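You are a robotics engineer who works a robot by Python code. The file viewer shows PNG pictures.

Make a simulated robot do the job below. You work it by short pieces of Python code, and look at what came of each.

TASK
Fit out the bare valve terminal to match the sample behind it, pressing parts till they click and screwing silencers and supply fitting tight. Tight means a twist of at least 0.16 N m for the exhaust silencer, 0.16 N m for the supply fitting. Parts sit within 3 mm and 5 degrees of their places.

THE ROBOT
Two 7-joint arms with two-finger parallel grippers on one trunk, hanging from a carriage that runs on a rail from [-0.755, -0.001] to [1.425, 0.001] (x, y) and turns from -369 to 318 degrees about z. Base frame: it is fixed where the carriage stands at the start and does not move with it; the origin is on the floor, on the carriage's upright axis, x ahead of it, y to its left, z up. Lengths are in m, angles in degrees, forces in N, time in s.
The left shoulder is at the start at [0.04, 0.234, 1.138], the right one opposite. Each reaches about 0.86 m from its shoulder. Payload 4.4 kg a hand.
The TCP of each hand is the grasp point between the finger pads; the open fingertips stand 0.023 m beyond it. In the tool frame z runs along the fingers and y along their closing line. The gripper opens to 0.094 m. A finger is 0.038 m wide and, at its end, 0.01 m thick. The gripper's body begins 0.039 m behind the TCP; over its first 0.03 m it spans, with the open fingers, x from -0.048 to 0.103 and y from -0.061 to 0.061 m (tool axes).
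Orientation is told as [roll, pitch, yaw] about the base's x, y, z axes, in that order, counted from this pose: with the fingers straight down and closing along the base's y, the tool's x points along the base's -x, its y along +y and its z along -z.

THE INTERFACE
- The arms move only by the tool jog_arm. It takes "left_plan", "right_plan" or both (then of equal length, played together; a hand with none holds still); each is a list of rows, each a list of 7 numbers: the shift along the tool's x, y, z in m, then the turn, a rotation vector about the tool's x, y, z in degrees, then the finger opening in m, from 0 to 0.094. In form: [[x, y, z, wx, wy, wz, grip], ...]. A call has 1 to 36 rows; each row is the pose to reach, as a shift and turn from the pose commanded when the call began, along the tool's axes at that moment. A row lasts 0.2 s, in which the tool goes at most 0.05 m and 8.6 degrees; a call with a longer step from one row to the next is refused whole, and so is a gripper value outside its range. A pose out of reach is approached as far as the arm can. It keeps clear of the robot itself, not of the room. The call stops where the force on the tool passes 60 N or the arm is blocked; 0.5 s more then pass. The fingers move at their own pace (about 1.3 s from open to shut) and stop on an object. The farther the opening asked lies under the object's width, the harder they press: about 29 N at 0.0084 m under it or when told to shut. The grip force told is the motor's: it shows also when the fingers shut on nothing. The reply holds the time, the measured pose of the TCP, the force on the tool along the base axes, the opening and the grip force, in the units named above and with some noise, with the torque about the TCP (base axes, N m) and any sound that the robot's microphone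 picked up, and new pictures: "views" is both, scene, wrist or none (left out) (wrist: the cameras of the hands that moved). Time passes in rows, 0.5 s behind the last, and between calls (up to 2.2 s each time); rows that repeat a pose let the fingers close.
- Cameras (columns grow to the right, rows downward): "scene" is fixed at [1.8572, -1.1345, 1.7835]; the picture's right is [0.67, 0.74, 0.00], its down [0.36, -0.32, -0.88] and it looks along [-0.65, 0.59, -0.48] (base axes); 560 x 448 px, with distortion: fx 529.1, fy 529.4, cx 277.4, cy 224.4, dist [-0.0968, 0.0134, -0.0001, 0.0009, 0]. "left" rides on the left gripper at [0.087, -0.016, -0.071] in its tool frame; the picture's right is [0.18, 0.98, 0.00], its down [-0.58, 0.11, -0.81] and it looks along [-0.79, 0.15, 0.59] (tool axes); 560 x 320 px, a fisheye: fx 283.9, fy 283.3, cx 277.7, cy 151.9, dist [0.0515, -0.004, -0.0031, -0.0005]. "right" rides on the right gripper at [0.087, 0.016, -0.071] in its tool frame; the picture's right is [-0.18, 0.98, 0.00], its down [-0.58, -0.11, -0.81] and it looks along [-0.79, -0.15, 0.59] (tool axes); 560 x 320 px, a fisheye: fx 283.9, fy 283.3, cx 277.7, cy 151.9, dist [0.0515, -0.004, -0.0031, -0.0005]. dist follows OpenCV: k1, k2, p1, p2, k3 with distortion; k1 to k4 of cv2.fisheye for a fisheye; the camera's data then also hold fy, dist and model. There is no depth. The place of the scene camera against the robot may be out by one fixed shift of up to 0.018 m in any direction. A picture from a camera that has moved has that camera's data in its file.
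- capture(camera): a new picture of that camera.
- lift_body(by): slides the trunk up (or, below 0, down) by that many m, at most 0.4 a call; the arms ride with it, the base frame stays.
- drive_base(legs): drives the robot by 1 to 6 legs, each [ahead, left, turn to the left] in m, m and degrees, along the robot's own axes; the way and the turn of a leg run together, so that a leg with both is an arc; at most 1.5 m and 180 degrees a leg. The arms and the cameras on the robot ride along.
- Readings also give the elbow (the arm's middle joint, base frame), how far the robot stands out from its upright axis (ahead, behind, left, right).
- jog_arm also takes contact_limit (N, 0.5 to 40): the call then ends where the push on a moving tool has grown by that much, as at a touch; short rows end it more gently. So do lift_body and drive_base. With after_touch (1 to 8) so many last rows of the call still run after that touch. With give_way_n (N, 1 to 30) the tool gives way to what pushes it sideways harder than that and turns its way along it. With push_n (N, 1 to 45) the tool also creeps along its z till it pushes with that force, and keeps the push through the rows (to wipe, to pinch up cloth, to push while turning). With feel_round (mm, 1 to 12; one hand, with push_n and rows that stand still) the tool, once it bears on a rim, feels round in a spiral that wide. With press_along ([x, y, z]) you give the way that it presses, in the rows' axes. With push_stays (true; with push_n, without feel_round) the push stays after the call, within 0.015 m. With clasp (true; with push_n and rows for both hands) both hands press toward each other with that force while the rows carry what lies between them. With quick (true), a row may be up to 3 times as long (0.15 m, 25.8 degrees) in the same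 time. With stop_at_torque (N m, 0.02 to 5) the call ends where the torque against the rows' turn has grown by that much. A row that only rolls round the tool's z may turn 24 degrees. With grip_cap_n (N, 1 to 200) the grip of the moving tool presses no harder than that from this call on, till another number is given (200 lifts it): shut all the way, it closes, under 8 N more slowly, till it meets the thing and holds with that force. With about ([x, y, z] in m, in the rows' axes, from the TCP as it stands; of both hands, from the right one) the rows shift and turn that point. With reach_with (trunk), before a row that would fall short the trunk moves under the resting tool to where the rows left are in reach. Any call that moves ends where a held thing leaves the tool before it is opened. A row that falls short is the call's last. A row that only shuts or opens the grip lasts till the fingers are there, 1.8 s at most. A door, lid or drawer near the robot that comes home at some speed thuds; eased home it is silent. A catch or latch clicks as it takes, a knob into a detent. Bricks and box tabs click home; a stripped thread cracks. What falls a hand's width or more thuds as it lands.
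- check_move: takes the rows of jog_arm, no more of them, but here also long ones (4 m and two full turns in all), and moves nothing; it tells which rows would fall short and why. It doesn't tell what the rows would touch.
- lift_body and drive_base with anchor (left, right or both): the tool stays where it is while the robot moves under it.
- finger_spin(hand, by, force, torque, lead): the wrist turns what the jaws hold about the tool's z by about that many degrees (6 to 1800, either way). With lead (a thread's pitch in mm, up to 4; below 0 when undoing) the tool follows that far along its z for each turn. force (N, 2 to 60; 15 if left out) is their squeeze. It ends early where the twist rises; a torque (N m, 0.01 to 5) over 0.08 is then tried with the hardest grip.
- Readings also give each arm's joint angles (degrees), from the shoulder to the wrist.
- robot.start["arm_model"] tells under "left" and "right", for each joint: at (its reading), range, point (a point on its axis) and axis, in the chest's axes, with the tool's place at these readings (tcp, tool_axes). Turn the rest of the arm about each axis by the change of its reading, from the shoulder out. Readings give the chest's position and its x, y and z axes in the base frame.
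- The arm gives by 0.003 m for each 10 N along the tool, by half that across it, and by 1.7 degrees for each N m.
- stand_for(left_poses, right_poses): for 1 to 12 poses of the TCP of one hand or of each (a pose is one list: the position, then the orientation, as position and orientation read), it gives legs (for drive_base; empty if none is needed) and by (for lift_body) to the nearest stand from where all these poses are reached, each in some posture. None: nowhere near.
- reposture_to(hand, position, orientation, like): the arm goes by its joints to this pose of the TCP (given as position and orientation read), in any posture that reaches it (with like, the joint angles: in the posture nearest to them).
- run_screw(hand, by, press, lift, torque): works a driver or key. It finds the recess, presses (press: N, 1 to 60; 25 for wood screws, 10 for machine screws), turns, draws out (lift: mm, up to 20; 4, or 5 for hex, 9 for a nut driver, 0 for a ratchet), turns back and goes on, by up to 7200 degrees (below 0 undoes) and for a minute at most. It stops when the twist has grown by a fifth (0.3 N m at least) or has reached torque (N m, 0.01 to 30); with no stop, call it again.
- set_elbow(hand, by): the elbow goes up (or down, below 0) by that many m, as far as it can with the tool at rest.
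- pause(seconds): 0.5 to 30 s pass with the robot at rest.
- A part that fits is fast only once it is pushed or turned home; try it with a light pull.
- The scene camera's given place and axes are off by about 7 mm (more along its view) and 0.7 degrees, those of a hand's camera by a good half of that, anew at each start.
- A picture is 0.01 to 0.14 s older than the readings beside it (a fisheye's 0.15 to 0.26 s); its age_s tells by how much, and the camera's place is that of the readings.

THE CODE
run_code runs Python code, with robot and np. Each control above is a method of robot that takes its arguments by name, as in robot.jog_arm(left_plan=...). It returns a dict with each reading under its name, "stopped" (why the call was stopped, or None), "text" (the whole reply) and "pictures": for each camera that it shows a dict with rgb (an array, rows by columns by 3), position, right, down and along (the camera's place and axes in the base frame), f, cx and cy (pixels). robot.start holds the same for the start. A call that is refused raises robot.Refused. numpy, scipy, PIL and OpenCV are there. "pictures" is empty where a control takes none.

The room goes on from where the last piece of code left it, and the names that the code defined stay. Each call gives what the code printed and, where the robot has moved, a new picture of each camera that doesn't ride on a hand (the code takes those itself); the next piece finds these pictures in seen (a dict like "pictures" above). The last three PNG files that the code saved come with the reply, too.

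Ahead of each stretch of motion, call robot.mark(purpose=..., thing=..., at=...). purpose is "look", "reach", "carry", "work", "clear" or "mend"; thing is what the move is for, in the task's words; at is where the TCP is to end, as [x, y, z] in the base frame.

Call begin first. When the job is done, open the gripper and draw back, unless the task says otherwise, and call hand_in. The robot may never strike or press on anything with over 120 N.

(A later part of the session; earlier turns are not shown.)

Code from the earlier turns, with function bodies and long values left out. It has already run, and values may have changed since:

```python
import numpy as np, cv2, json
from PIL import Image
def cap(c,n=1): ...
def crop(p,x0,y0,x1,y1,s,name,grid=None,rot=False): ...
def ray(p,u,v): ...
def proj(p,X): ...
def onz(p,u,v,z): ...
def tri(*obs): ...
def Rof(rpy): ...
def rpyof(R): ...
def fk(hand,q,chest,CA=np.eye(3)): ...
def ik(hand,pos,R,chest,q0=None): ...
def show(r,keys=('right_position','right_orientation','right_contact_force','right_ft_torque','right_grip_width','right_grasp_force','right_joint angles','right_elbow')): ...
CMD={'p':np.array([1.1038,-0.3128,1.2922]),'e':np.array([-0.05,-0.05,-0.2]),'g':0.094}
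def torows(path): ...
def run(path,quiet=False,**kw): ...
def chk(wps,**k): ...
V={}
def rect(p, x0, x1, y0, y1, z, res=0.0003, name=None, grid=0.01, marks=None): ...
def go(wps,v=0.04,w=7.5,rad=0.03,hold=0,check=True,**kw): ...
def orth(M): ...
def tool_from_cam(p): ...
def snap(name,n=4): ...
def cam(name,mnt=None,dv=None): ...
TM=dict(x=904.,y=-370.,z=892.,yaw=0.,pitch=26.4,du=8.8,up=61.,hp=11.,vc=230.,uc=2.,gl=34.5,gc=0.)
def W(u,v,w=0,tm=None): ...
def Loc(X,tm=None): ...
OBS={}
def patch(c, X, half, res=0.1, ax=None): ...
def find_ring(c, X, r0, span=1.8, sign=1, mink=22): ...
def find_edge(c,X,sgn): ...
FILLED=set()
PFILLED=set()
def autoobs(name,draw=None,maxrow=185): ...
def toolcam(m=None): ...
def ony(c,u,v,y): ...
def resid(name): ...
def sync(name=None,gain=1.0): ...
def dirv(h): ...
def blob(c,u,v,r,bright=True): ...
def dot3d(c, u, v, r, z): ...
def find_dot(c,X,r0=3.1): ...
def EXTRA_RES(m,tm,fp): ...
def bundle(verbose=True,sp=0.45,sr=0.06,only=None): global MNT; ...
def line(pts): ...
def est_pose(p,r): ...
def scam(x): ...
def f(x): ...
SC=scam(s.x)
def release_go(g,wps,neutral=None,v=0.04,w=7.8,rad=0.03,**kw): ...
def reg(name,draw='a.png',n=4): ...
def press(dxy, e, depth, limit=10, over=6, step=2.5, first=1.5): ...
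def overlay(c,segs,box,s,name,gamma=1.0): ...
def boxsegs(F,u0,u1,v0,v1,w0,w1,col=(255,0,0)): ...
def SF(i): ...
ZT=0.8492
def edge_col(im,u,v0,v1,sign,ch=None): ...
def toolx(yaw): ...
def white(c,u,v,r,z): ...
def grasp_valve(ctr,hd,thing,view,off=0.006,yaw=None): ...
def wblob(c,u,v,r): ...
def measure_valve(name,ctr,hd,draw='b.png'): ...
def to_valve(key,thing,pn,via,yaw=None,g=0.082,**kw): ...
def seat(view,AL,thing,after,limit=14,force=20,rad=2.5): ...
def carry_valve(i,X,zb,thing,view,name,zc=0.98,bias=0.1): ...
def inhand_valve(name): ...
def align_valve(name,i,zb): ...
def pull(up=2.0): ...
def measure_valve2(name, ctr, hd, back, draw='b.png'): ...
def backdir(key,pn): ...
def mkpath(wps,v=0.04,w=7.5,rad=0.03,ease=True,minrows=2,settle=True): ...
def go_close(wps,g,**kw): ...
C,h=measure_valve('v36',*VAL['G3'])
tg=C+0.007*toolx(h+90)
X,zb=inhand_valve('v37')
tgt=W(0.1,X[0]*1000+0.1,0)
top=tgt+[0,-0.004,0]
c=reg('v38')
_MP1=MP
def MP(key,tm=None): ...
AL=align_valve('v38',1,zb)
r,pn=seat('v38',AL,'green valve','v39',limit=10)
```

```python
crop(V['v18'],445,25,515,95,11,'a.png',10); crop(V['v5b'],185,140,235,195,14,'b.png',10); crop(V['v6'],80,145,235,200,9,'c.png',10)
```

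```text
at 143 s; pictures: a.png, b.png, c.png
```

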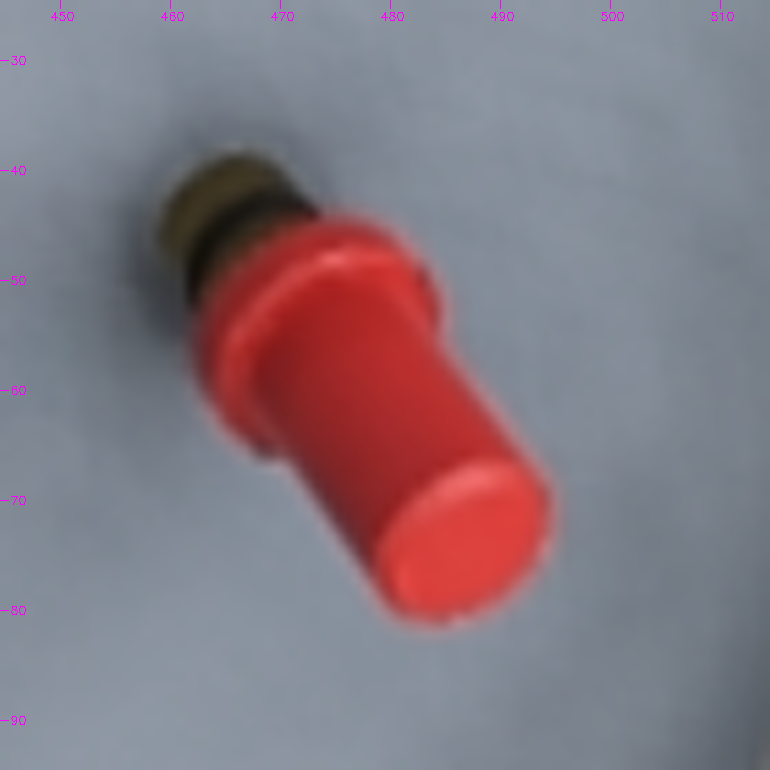

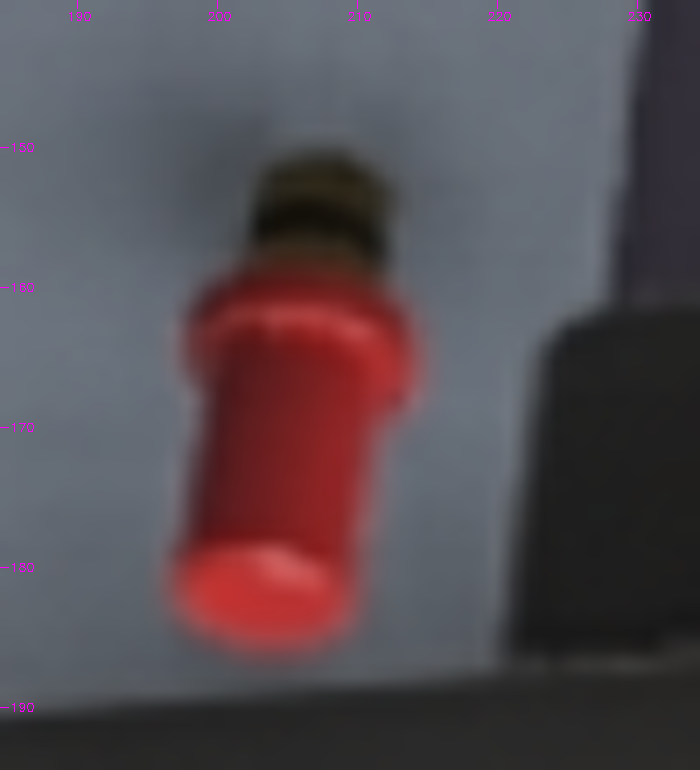

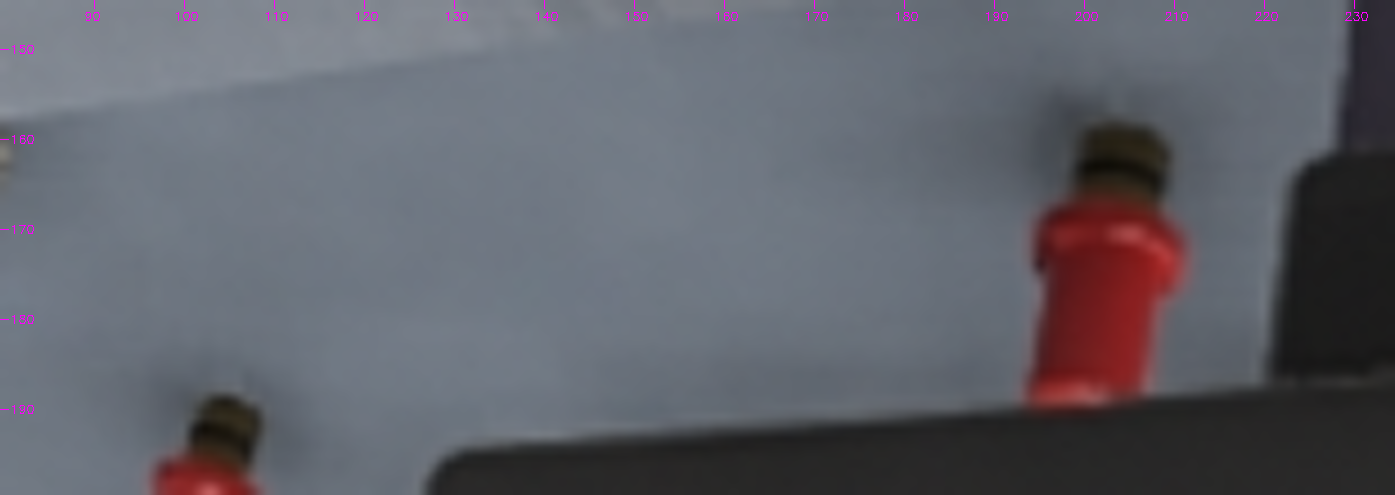

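```python
PA,e=tri((cam('v18'),486.6,73.8),(cam('v5b'),203,182),(cam('R1'),357.6,41.7)); print('plugA top',PA,e)
PB,e=tri((cam('R1'),434.8,19.5),(cam('v11'),74.3,181),(SC,303,228.5)); print('plugB top',PB,e)
def circ(X,r,n=24): return [X+r/1000*dirv(a) for a in np.linspace(0,360,n+1)]
def csegs(X,r,col=(0,255,0)): q=circ(np.array(X),r); return [(q[i],q[i+1],col) for i in range(len(q)-1)]
H=PA[2]-ZT; print(H)
at=lambda P,h: np.array([P[0],P[1],ZT+h/1000])
overlay(cam('v18'),csegs(PA,5.2)+csegs(at(PA,0),4.4)+csegs(at(PA,10),7)+csegs(at(PA,13),7),(445,25,515,95),11,'a.png')
c13,c9,c1,c11=cam('v13'),cam('v9'),cam('v1'),cam('v11')
FT={}
FT['B1']=tri((c9,496.2,88),(c13,433.7,77.7),(c1,483,33.5),(SC,341.5,251.5))
FT['Ya']=tri((c9,477.7,126.7),(c13,422.5,120.3),(c1,475.7,62.3))
FT['B2']=tri((c13,530.7,72),(c1,533.5,34.3),(SC,358.7,242.7))
FT['B3']=tri((c9,550.3,118.7),(c13,510.7,111),(c1,523.5,60.3),(SC,368.3,247.7))
FT['B4']=tri((c13,545.3,107.5),(c1,543.7,60.3),(SC,376.3,243.5))
FT['Yb']=tri((cam('R1'),459.2,88),(SC,366.7,238.7))
FT['Yc']=tri((cam('R1'),472.8,87.3),(c11,288.3,167),(SC,374.7,234.5))
for k,v in FT.items(): print(k,v)
print('holes',tri((c9,524,67.5),(c13,473,56),(c1,502,26.5)),tri((c9,506,104.3),(c13,459,96.7),(c1,493.7,52.3)))
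print('sample corner',onz(cam('v17'),492.5,124,ZT),onz(SC,284,238,ZT),onz(SC,186.5,282.5,ZT),tri((cam('v17'),510.5,159),(SC,284.3,227)))
```

```text
plugA top [ 0.7869 -0.198   0.882 ] [0.1, 0.5, 0.4]
plugB top [ 0.7475 -0.0387  0.882 ] [0.9, 0.6, 1.0]
0.032779324634404916
B1 (array([ 0.9385, -0.0547,  0.8866]), [0.4, 0.4, 2.1, 1.6])
Ya (array([ 0.9794, -0.0541,  0.8864]), [0.1, 0.2, 0.2])
B2 (array([0.9388, 0.0268, 0.8859]), [0.6, 1.8, 1.7])
B3 (array([0.9796, 0.0265, 0.8863]), [0.7, 0.1, 1.0, 1.5])
B4 (array([0.9795, 0.0667, 0.8862]), [0.2, 1.1, 0.9])
Yb (array([0.9393, 0.0662, 0.8864]), [0.9, 0.9])
Yc (array([0.9392, 0.1063, 0.8866]), [0.8, 1.0, 1.2])
holes (array([ 0.9402, -0.0133,  0.8651]), [0.1, 0.1, 0.2]) (array([ 0.9803, -0.0135,  0.8655]), [0.2, 0.2, 0.4])
sample corner [ 0.7126 -0.0925  0.8492] [ 0.7115 -0.0913  0.8492] [ 0.7126 -0.4836  0.8492] (array([ 0.7105, -0.0896,  0.8914]), [0.2, 0.2])
at 143 s; pictures: a.png
```

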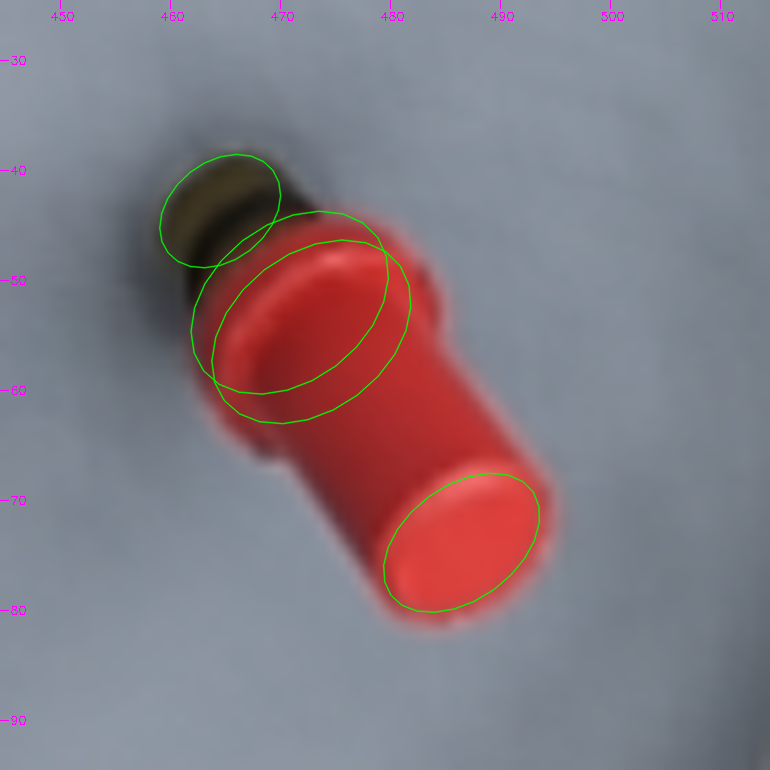

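```python
pre=np.array([PA[0],PA[1],0.925])+0.012*toolx(90)
robot.mark(purpose='reach',thing='red plug',at=pre.tolist())
release_go(0.082,[(pn+[0,0,0.062],None,None),([0.81,-0.30,0.98],[0,0,90],0.04),(pre+[0,-0.01,0.025],None,0.03),(pre,None,None)],neutral=pn,rad=0.025,v=0.04)
c=snap('v40',4); print(c['t'],rpyof(c['R']))
overlay(c,csegs(PA,6)+csegs(at(PA,0),4.5)+csegs(at(PA,12),8)+csegs(at(PA,15),8),(200,0,380,130),7,'b.png'); crop(c,0,0,560,200,3,'a.png',20)
```

```text
stopped: None t 146.9
position=[0.7883, -0.2075, 0.9261]; orientation=[-0.1, -0.2, 89.8]; contact_force=[-0.4, -0.5, 0.7]; ft_torque=[0.04, 0.02, -0.01]; grip_width=0.0299; grasp_force=0.1; joint angles=[48.6, 54.2, -103.7, 134.5, 38.0, -76.7, -0.1]; elbow=[0.7643, -0.5219, 1.184]
EXTRA {"right joints allow a turn about the tool's z of": [270.0, -200.0]}
  meas-cmd mm [1.4 2.5 1.1]
[ 0.7878 -0.2084  0.9247] [-0.1352 -0.1654 89.8353]
at 147 s; pictures: scene, b.png, a.png
```

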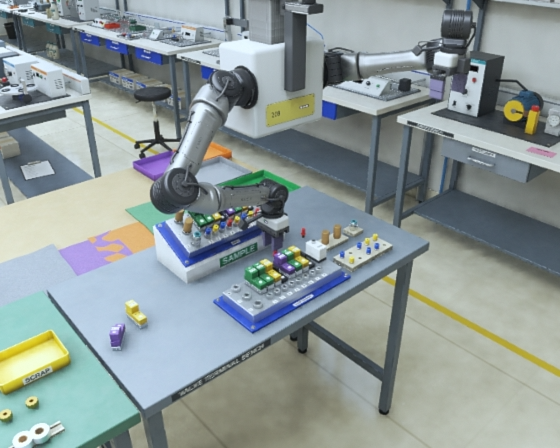

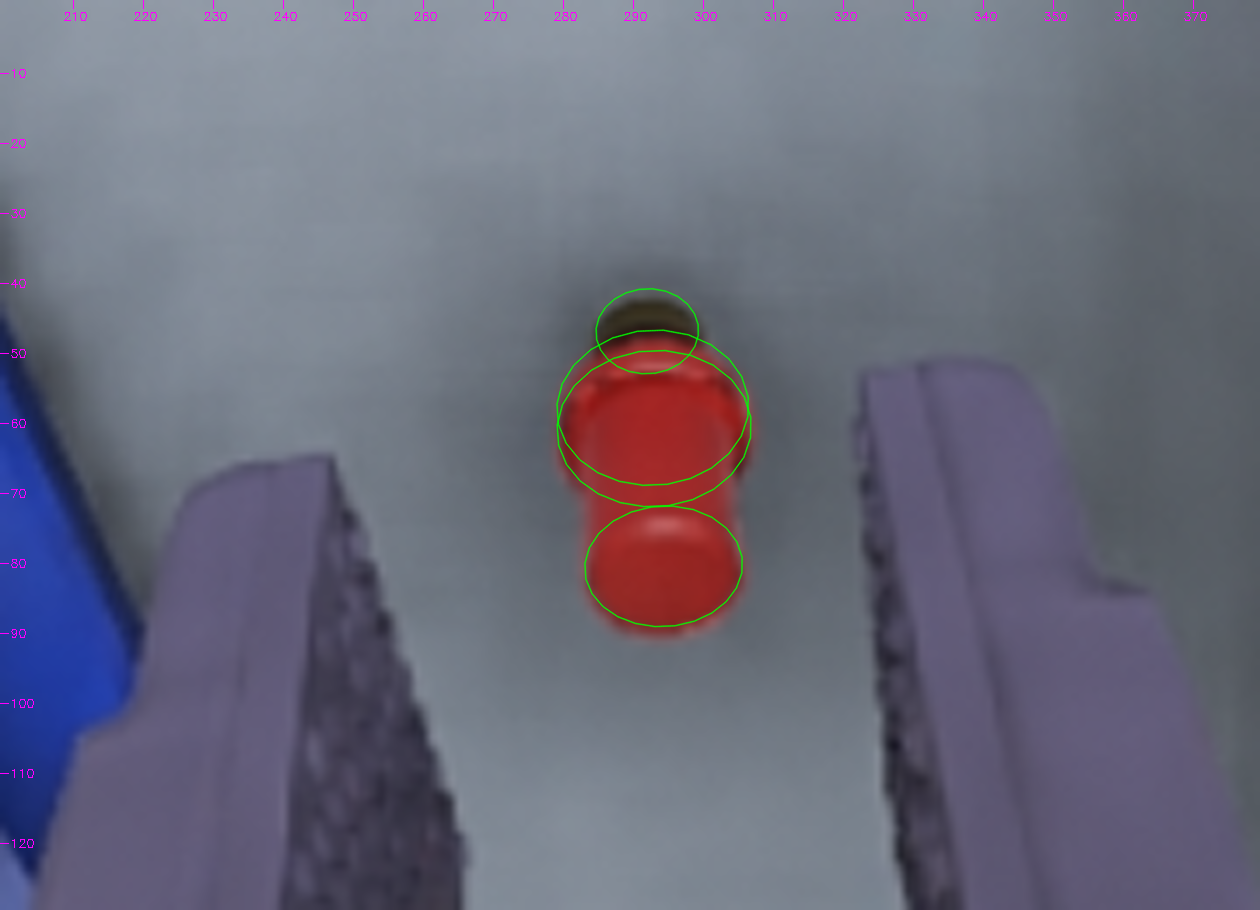

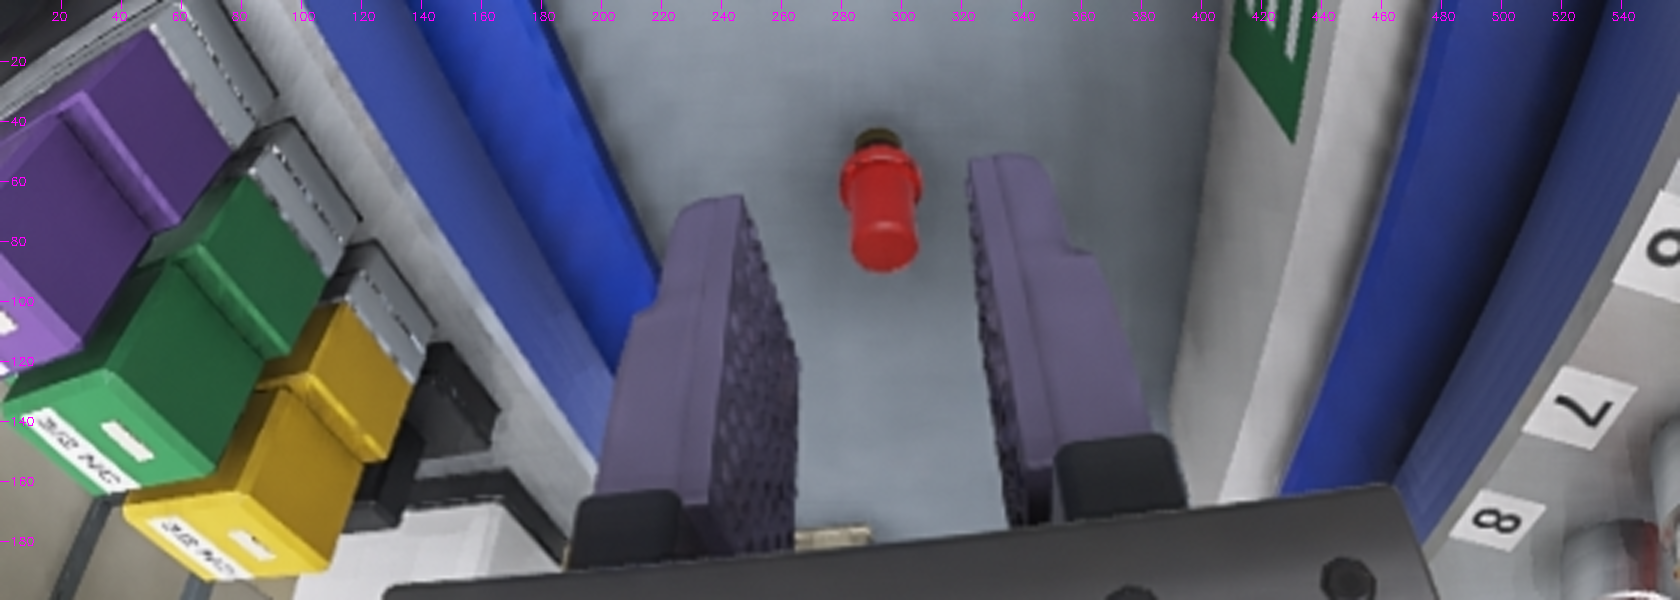

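```python
sync('v40',0.8)
tg=np.array([0.7870,-0.1974,ZT+0.0395])
robot.mark(purpose='reach',thing='red plug',at=tg.tolist())
go_close([(tg+[0,0,0.015],[0,0,90],0.024),(tg,None,None)],0.0,v=0.02,rad=0.008)
c=snap('v41',4); print(c['t'],rpyof(c['R']))
P=c['t'].copy()
overlay(c,csegs(at(P,32.8),6)+csegs(at(P,0),4.5)+csegs(at(P,12),8)+csegs(at(P,15),8),(230,30,350,140),9,'b.png',.8)
```

```text
stopped: None t 148.9
position=[0.788, -0.1973, 0.8882]; orientation=[-0.1, -0.1, 89.8]; contact_force=[-0.2, 0.1, 0.1]; ft_torque=[0.0, 0.01, -0.02]; grip_width=0.0146; grasp_force=28.6; joint angles=[45.4, 50.5, -104.4, 128.7, 35.0, -74.3, 0.3]; elbow=[0.7687, -0.5043, 1.1621]
EXTRA {"right joints allow a turn about the tool's z of": [260.0, -200.0]}
  meas-cmd mm [ 1.   0.1 -0.5]
[ 0.7879 -0.1976  0.8874] [-0.1203 -0.0637 89.8281]
at 149 s; pictures: scene, b.png
```

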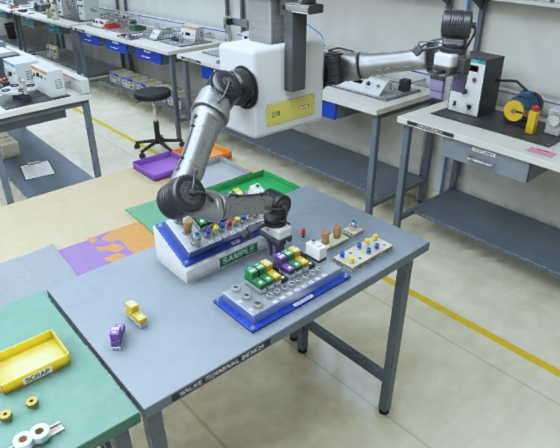

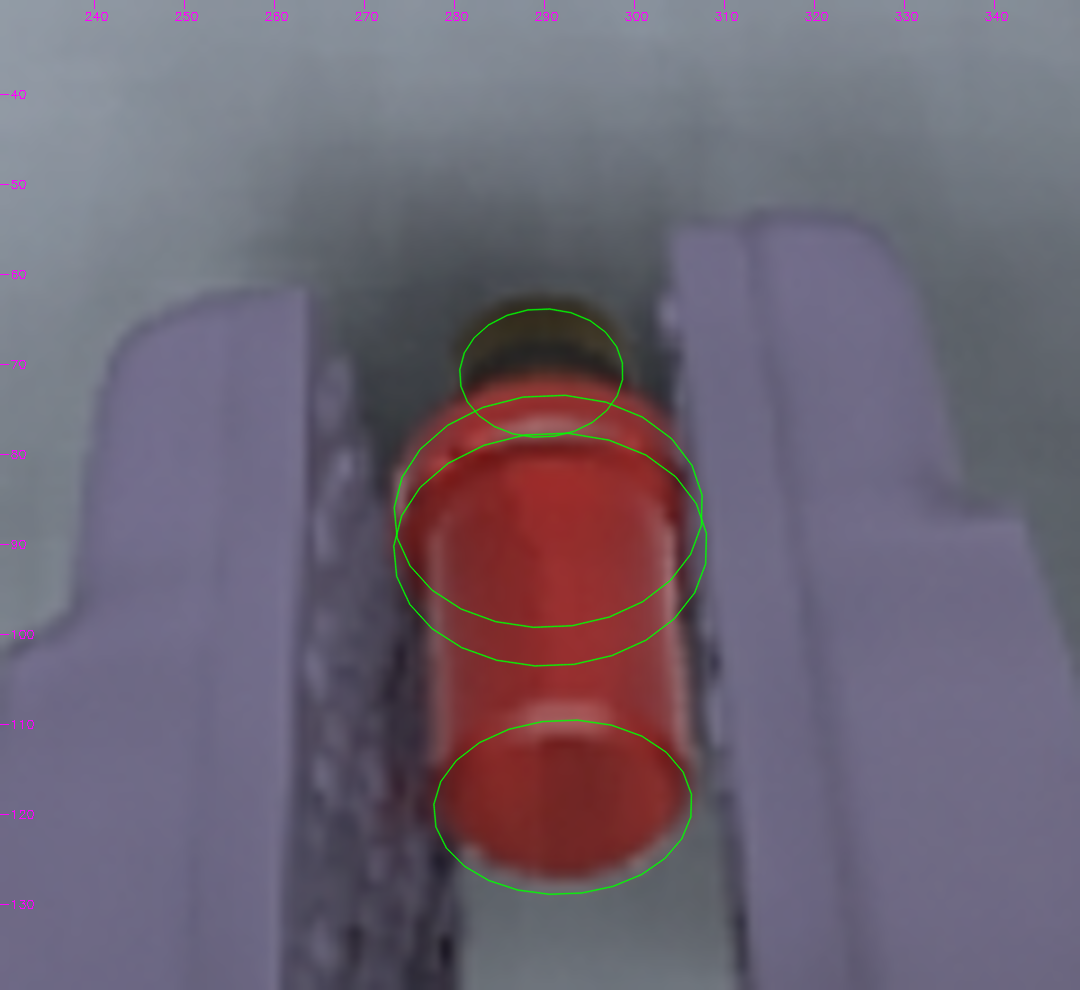

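```python
robot.mark(purpose='mend',thing='red plug',at=(CMD['p']+[0,0,0.003]).tolist())
p0=CMD['p'].copy(); e=CMD['e'].copy(); p1=p0+[-0.0005,0,0.0032]
run(line([(p0,e,0.021),(p1,e,0.021),(p1,e,0.0)]))
c=snap('v42',4); print(c['t'],rpyof(c['R']))
P=c['t'].copy()
overlay(c,csegs(at(P,32.8),6)+csegs(at(P,0),4.5)+csegs(at(P,12),8)+csegs(at(P,15),8),(230,30,350,140),9,'b.png',.8)
```

```text
stopped: None t 150.5
position=[0.7871, -0.1969, 0.8919]; orientation=[-0.1, -0.1, 89.8]; contact_force=[0.2, 0.0, 0.4]; ft_torque=[0.02, 0.0, 0.02]; grip_width=0.0108; grasp_force=29.0; joint angles=[45.6, 50.7, -104.3, 129.3, 35.3, -74.7, 0.4]; elbow=[0.771, -0.5045, 1.1648]
EXTRA {"right joints allow a turn about the tool's z of": [260.0, -200.0]}
  meas-cmd mm [0.6 0.5 0. ]
[ 0.787  -0.1977  0.8912] [-0.0966 -0.0989 89.8272]
at 151 s; pictures: scene, b.png
```

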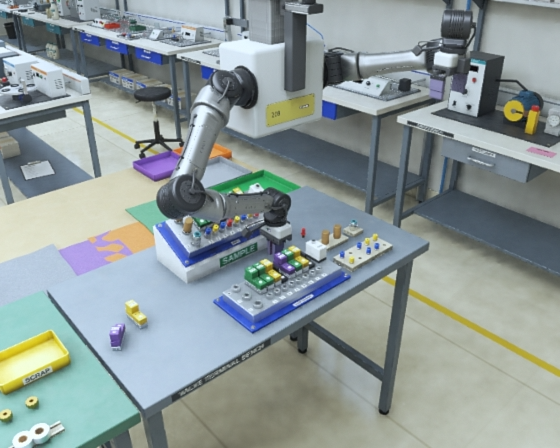

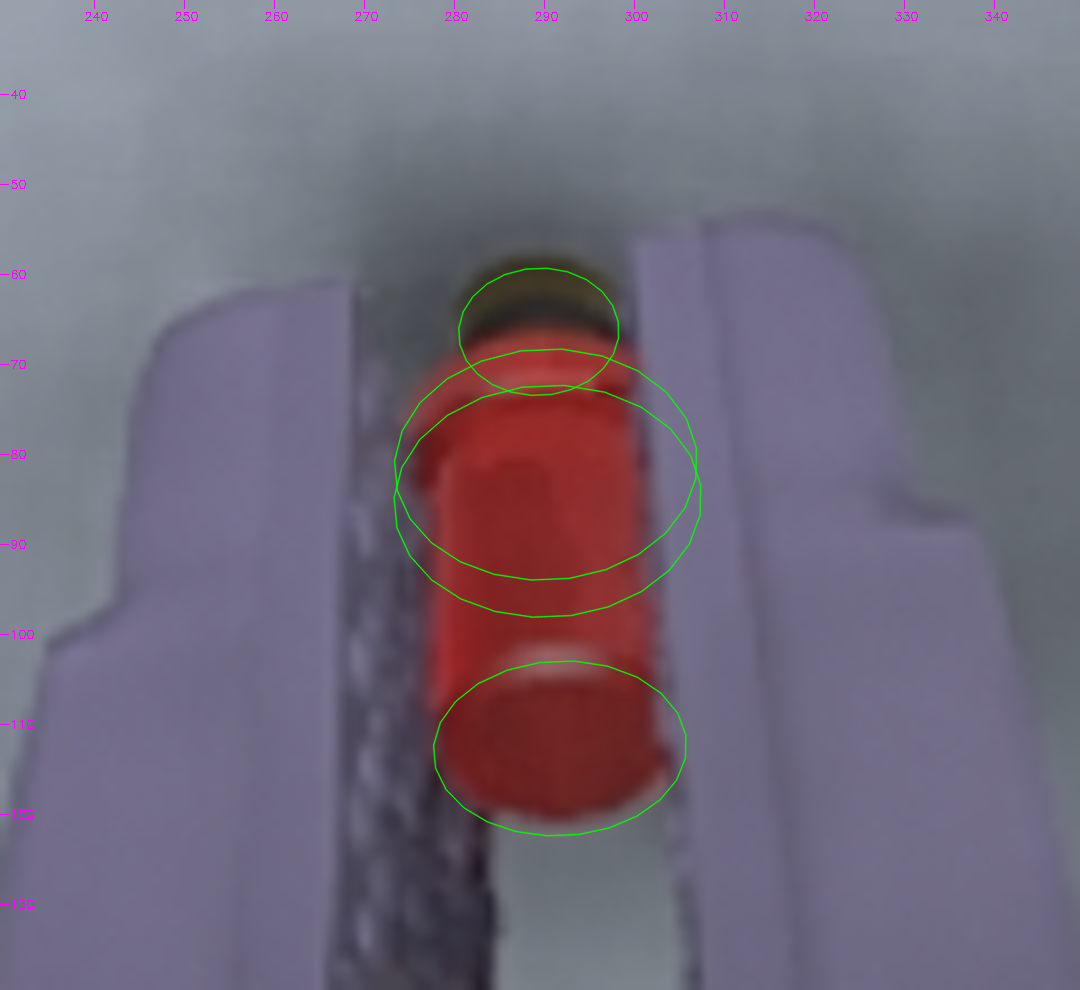

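```python
def carry_port(i,xt,zb,thing,view,name,zc=0.985,via=None):
    sync(view,0.6)
    tgt=W(TM['up']+0.2,(i-1)*TM['pitch']+xt,TM['hp']+3.5+zb*1000)
    robot.mark(purpose='carry',thing=thing,at=tgt.tolist())
    up=CMD['p'].copy(); up[2]=zc; top=tgt.copy(); top[2]=zc
    go([(up,None,None)]+(via or [])+[(top,[0,0,90],None),(tgt,None,None)],v=0.04,rad=0.02)
    PFILLED.add(i); return reg(name)
_auto0=autoobs
def autoobs(name,draw=None,maxrow=185):
    c=cam(name); o={k:v for k,v in OBS.get(name,{}).items() if isinstance(k,str)}; rad=[]
    for i in range(1,9):
        if i not in PFILLED:
            r=find_ring(c,MP(('p',i)),5.1,span=2.2)
            if r is not None: o[('p',i)]=(*r[0],.3); rad.append(round(float(r[1]),2))
        X=MP(('w',i))
        for it in range(3):
            a,U,Vv,eu,ev,ok=patch(c,X,8,0.2)
            if not ok: break
            g=a.min(2); rr=np.hypot(U,Vv); bg=np.median(g[(rr>6.6)&(rr<7.8)]); fg=np.median(g[rr<2.5])
            if fg-bg<35: ok=False; break
            w=np.clip(((g-bg)/(fg-bg)-.35)/.3,0,1)*(rr<7); X=X+((w*U).sum()*eu+(w*Vv).sum()*ev)/w.sum()/1000
        if ok:
            ar=np.sqrt(w.sum()*.04/np.pi); cov=np.cov(np.array([U.ravel(),Vv.ravel()]),aweights=w.ravel()); ev_=np.linalg.eigvalsh(cov)
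            if 4.8<ar<5.7 and ev_[1]/ev_[0]<1.25 and np.linalg.norm(X-MP(('w',i)))<.003: o[('w',i)]=(*proj(c,X),.5)
    OBS[name]={k:v for k,v in o.items() if v[1]<maxrow}; print(name,list(OBS[name]),'radii',rad)
    if draw:
        a=cv2.resize(c['rgb'][:200],None,fx=3,fy=3,interpolation=cv2.INTER_CUBIC)
        for k,v in OBS[name].items(): cv2.drawMarker(a,(int(round((v[0]+.5)*3-.5)),int(round((v[1]+.5)*3-.5))),(255,0,0),cv2.MARKER_CROSS,7,1)
        Image.fromarray(a).save(draw)
zb=c['t'][2]-ZT; print(zb)
c=carry_port(8,0.7,zb,'red plug','v42','v43')
def show_port(name,i,zb,xt,rs=4.5,box=(230,20,350,130)):
    c=cam(name); B=c['t']+c['R']@[xt/1000,0,zb]; Hh=MP(('p',i))
    overlay(c,csegs(Hh,5.2,(255,0,0))+csegs(Hh,8.7,(255,0,0))+csegs(B,rs),box,9,'b.png',.8); print('stem-hole',((B-Hh)*1000).round(2))
show_port('v43',8,zb,0.7)
```

```text
0.04200460796412653
stopped: None t 153.0
position=[0.9705, -0.1869, 0.9485]; orientation=[-0.1, -0.1, 89.8]; contact_force=[-0.5, -0.1, 0.3]; ft_torque=[0.02, 0.01, 0.02]; grip_width=0.0107; grasp_force=29.6; joint angles=[61.1, 44.0, -94.5, 110.4, 61.1, -74.9, -18.9]; elbow=[0.8421, -0.4736, 1.2093]
EXTRA {"right joints allow a turn about the tool's z of": [230.0, -160.0]}
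  meas-cmd mm [0.4 1.2 1.1]
v43 [('w', 7)] radii []
v43 [('w', 7)] radii []
mount [ 0.02 -5.89 -3.87 -0.2  -0.21  0.1 ] sd [0.23 0.21 0.66 0.04 0.05 0.07]
x=907.99(0.20) y=-378.03(0.21) z=890.32(0.64) yaw=0.04(0.07) pitch=27.02(0.04) du=9.00(0.02) up=61.96(0.11) hp=11.55(0.08) vc=236.83(0.33) uc=1.95(0.10) gl=36.05(0.06) gc=0.01(0.05) gz=-0.57(0.09)
v43 1 rms 0.12 max 0.16 ('w', 7) [ 0.37 -0.08 -0.15  0.   -0.01  0.01]
tcp loc [ 62.58 190.35  57.04] [-0.12 -0.12 89.85]
stem-hole [0.7  0.57 3.48]
at 153 s; pictures: scene, a.png, b.png
```

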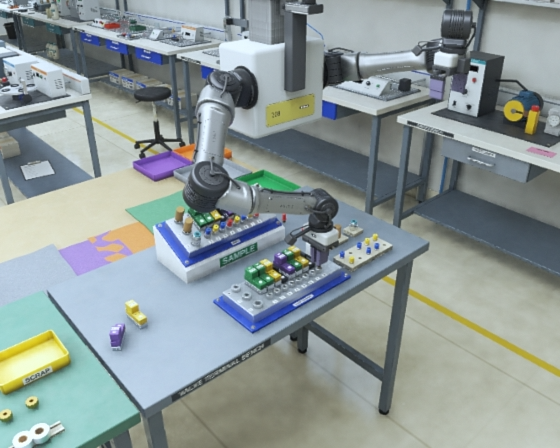

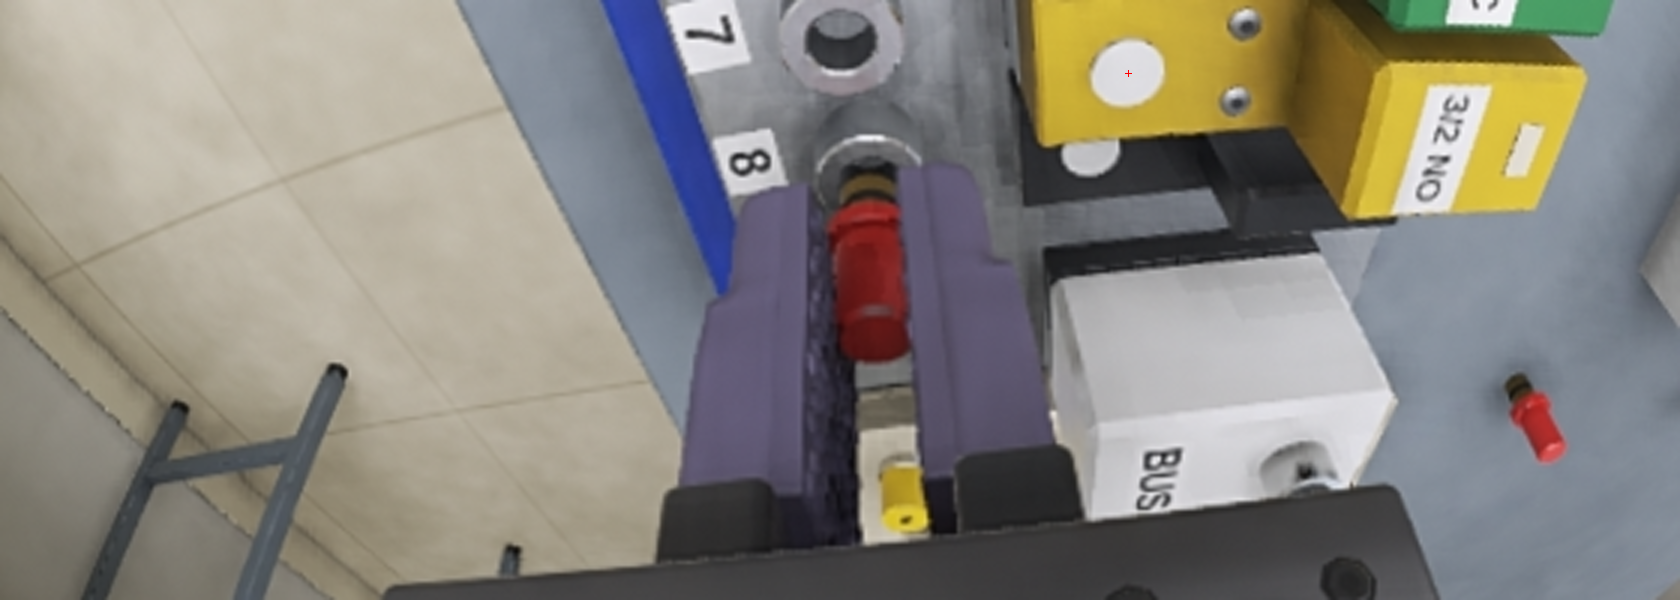

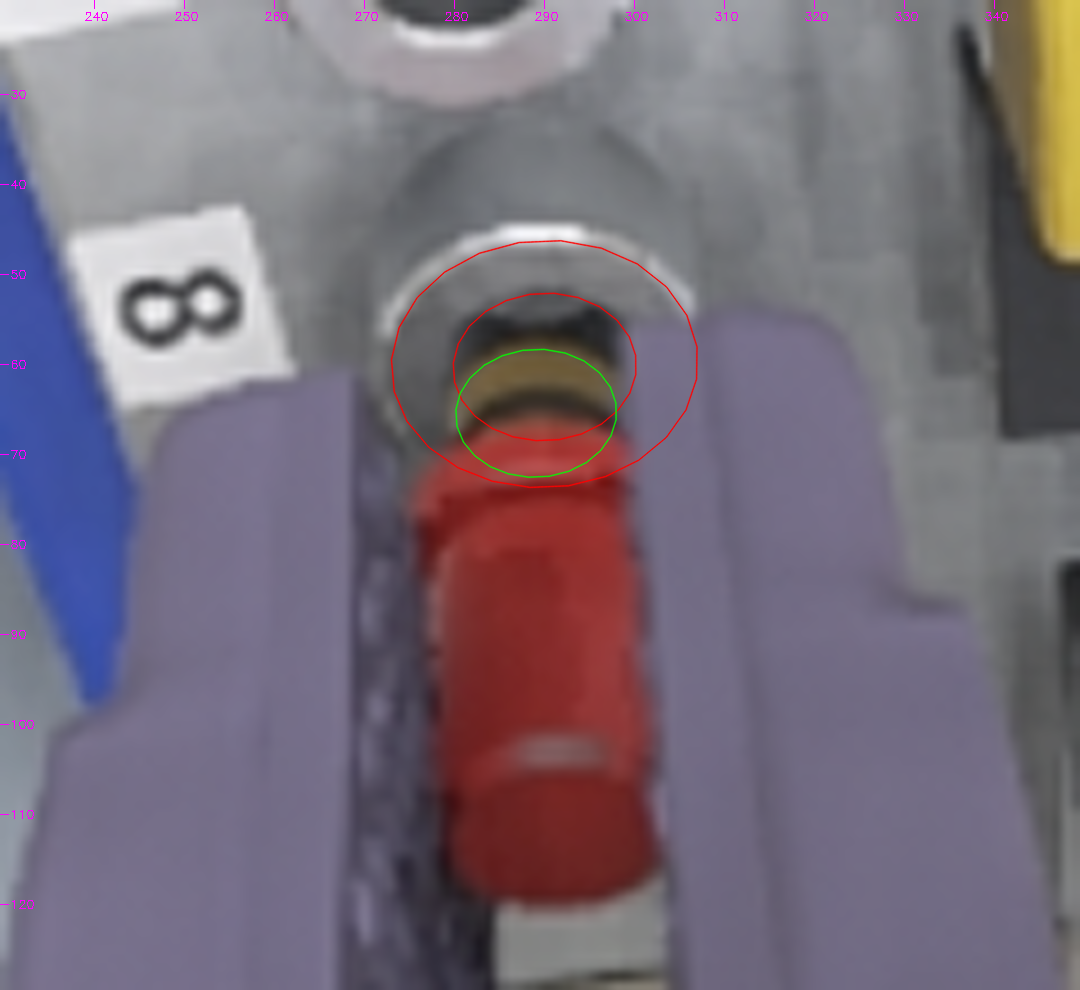

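```python
def seat_port(view,du,dv,gap,thing,after,limit=14,force=22,rad=2.5,stem=12):
    sync(view)
    robot.mark(purpose='work',thing=thing,at=(CMD['p']+np.array([du,dv,-gap-stem])/1000).tolist())
    r=press((du,dv),[0,0,90],gap+stem,limit=limit,over=9,first=1.0,step=3.0); heard=r.get('heard')
    if not heard:
        r=run(line([(CMD['p'],CMD['e'],0.0)]*3),push_n=force,feel_round=rad,quiet=True); heard=r.get('heard')
        print('feel:',r['stopped'],'| went',r.get('the right tool went since the first touch'),'| heard',heard,'| loc',Loc(r['right_position']).round(1),r['right_grip_width'])
    c=reg(after)
    if heard: return pull()
    return r,None
r,pn=seat_port('v43',-0.4,-0.4,3.5,'red plug','v44')
show_port('v44',8,zb-0.012,0.7,8)
```

```text
press: stopped in row 8 (right hand): | heard snap | loc [ 63.1 189.9  42. ] [0.2, 0.1, 89.8] F [-1.4, 0.0, 1.0] T [0.1, -0.02, -0.03] gw 0.0107
v44 [('p', 7), ('w', 7)] radii [5.27]
v44 [('p', 7), ('w', 7)] radii [5.28]
mount [-0.04 -5.89 -3.8  -0.2  -0.21  0.11] sd [0.23 0.2  0.65 0.04 0.05 0.07]
x=907.97(0.20) y=-378.00(0.21) z=890.29(0.64) yaw=0.02(0.07) pitch=27.01(0.03) du=9.00(0.02) up=61.94(0.10) hp=11.54(0.08) vc=236.73(0.31) uc=1.95(0.10) gl=36.04(0.06) gc=0.01(0.05) gz=-0.58(0.09)
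v44 2 rms 0.3 max 0.53 ('w', 7) [ 0.04  0.42  0.16  0.01 -0.01  0.02]
tcp loc [ 62.27 190.7   41.8 ] [ 0.17  0.11 89.87]
pull: dz 0.0 F [2.5, 0.3, -5.6] heard None
stem-hole [0.24 0.85 0.26]
at 156 s; pictures: scene, a.png, b.png
```

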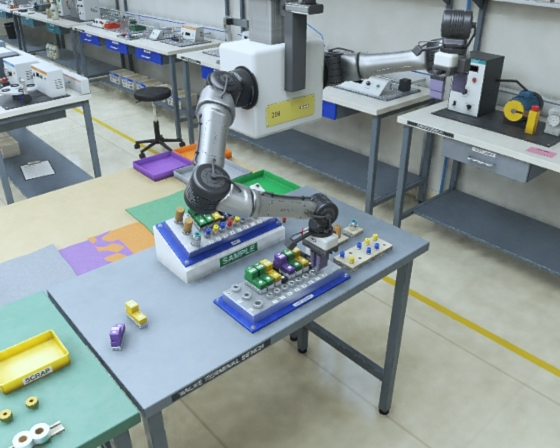

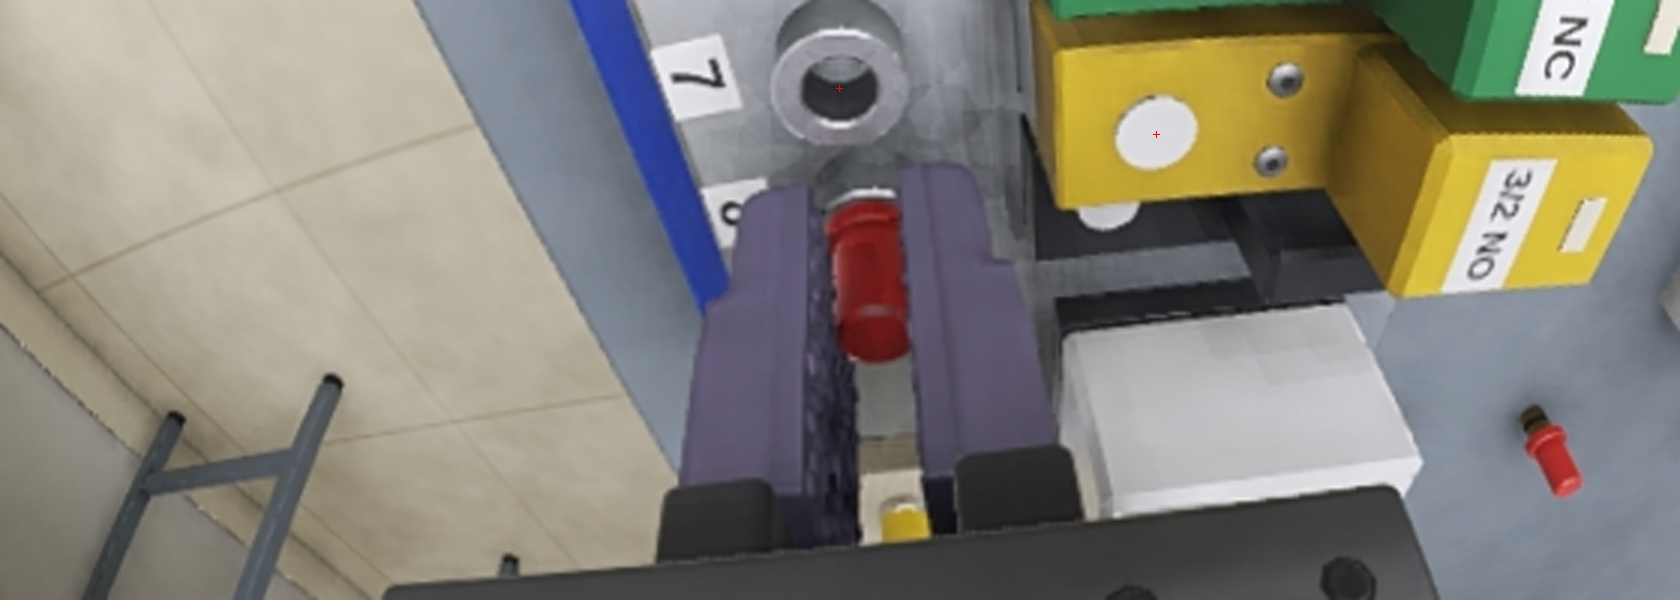

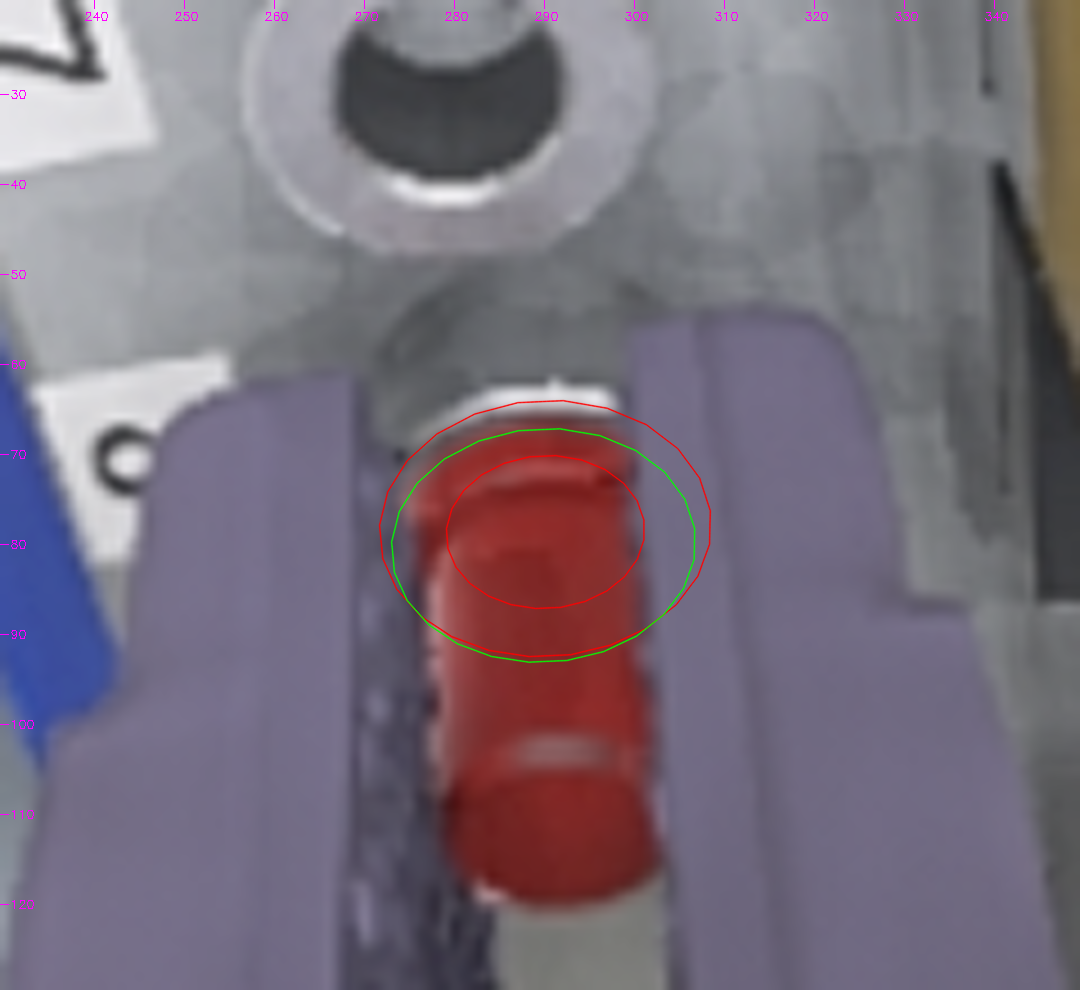

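```python
def to_peg(P,thing,pn,yaw=90,g=0.021,gp=0.028,zp=0.925,up=0.035,zc=None):
    pre=np.array([P[0],P[1],zp])+0.010*toolx(yaw)
    robot.mark(purpose='reach',thing=thing,at=pre.tolist())
    top=pn+[0,0,up]; mid=pre+0.15*(pn-pre)*[1,1,0]; mid[2]=zc or max(top[2],zp+0.03); e0=CMD['e'][2]
    return release_go(g,[(top,None,None),(mid,[0,0,e0+.9*(yaw-e0)],gp),(pre,[0,0,yaw],None)],neutral=pn,rad=0.02,v=0.04)
P=FT['Ya'][0]
to_peg(P,'yellow fitting',pn,yaw=135)
c=snap('v45',4); print(c['t'],rpyof(c['R']))
atz=lambda P,z: np.array([P[0],P[1],z])
overlay(c,csegs(P,7)+csegs(atz(P,0.8653),7.5),(230,20,350,130),9,'b.png'); crop(c,0,0,560,200,3,'a.png',20)
```

```text
stopped: None t 158.9
position=[0.9833, -0.0626, 0.926]; orientation=[0.4, -0.1, 134.9]; contact_force=[0.4, 0.0, -1.6]; ft_torque=[-0.01, -0.02, 0.01]; grip_width=0.0275; grasp_force=0.0; joint angles=[64.0, 24.1, -100.4, 98.2, 62.7, -74.1, -54.9]; elbow=[0.9046, -0.3616, 1.1907]
EXTRA {"right joints allow a turn about the tool's z of": [290.0, -120.0]}
  meas-cmd mm [-3.2 -1.4  1. ]
[ 0.9842 -0.0614  0.9244] [  0.3709  -0.1031 134.9339]
at 159 s; pictures: scene, b.png, a.png
```

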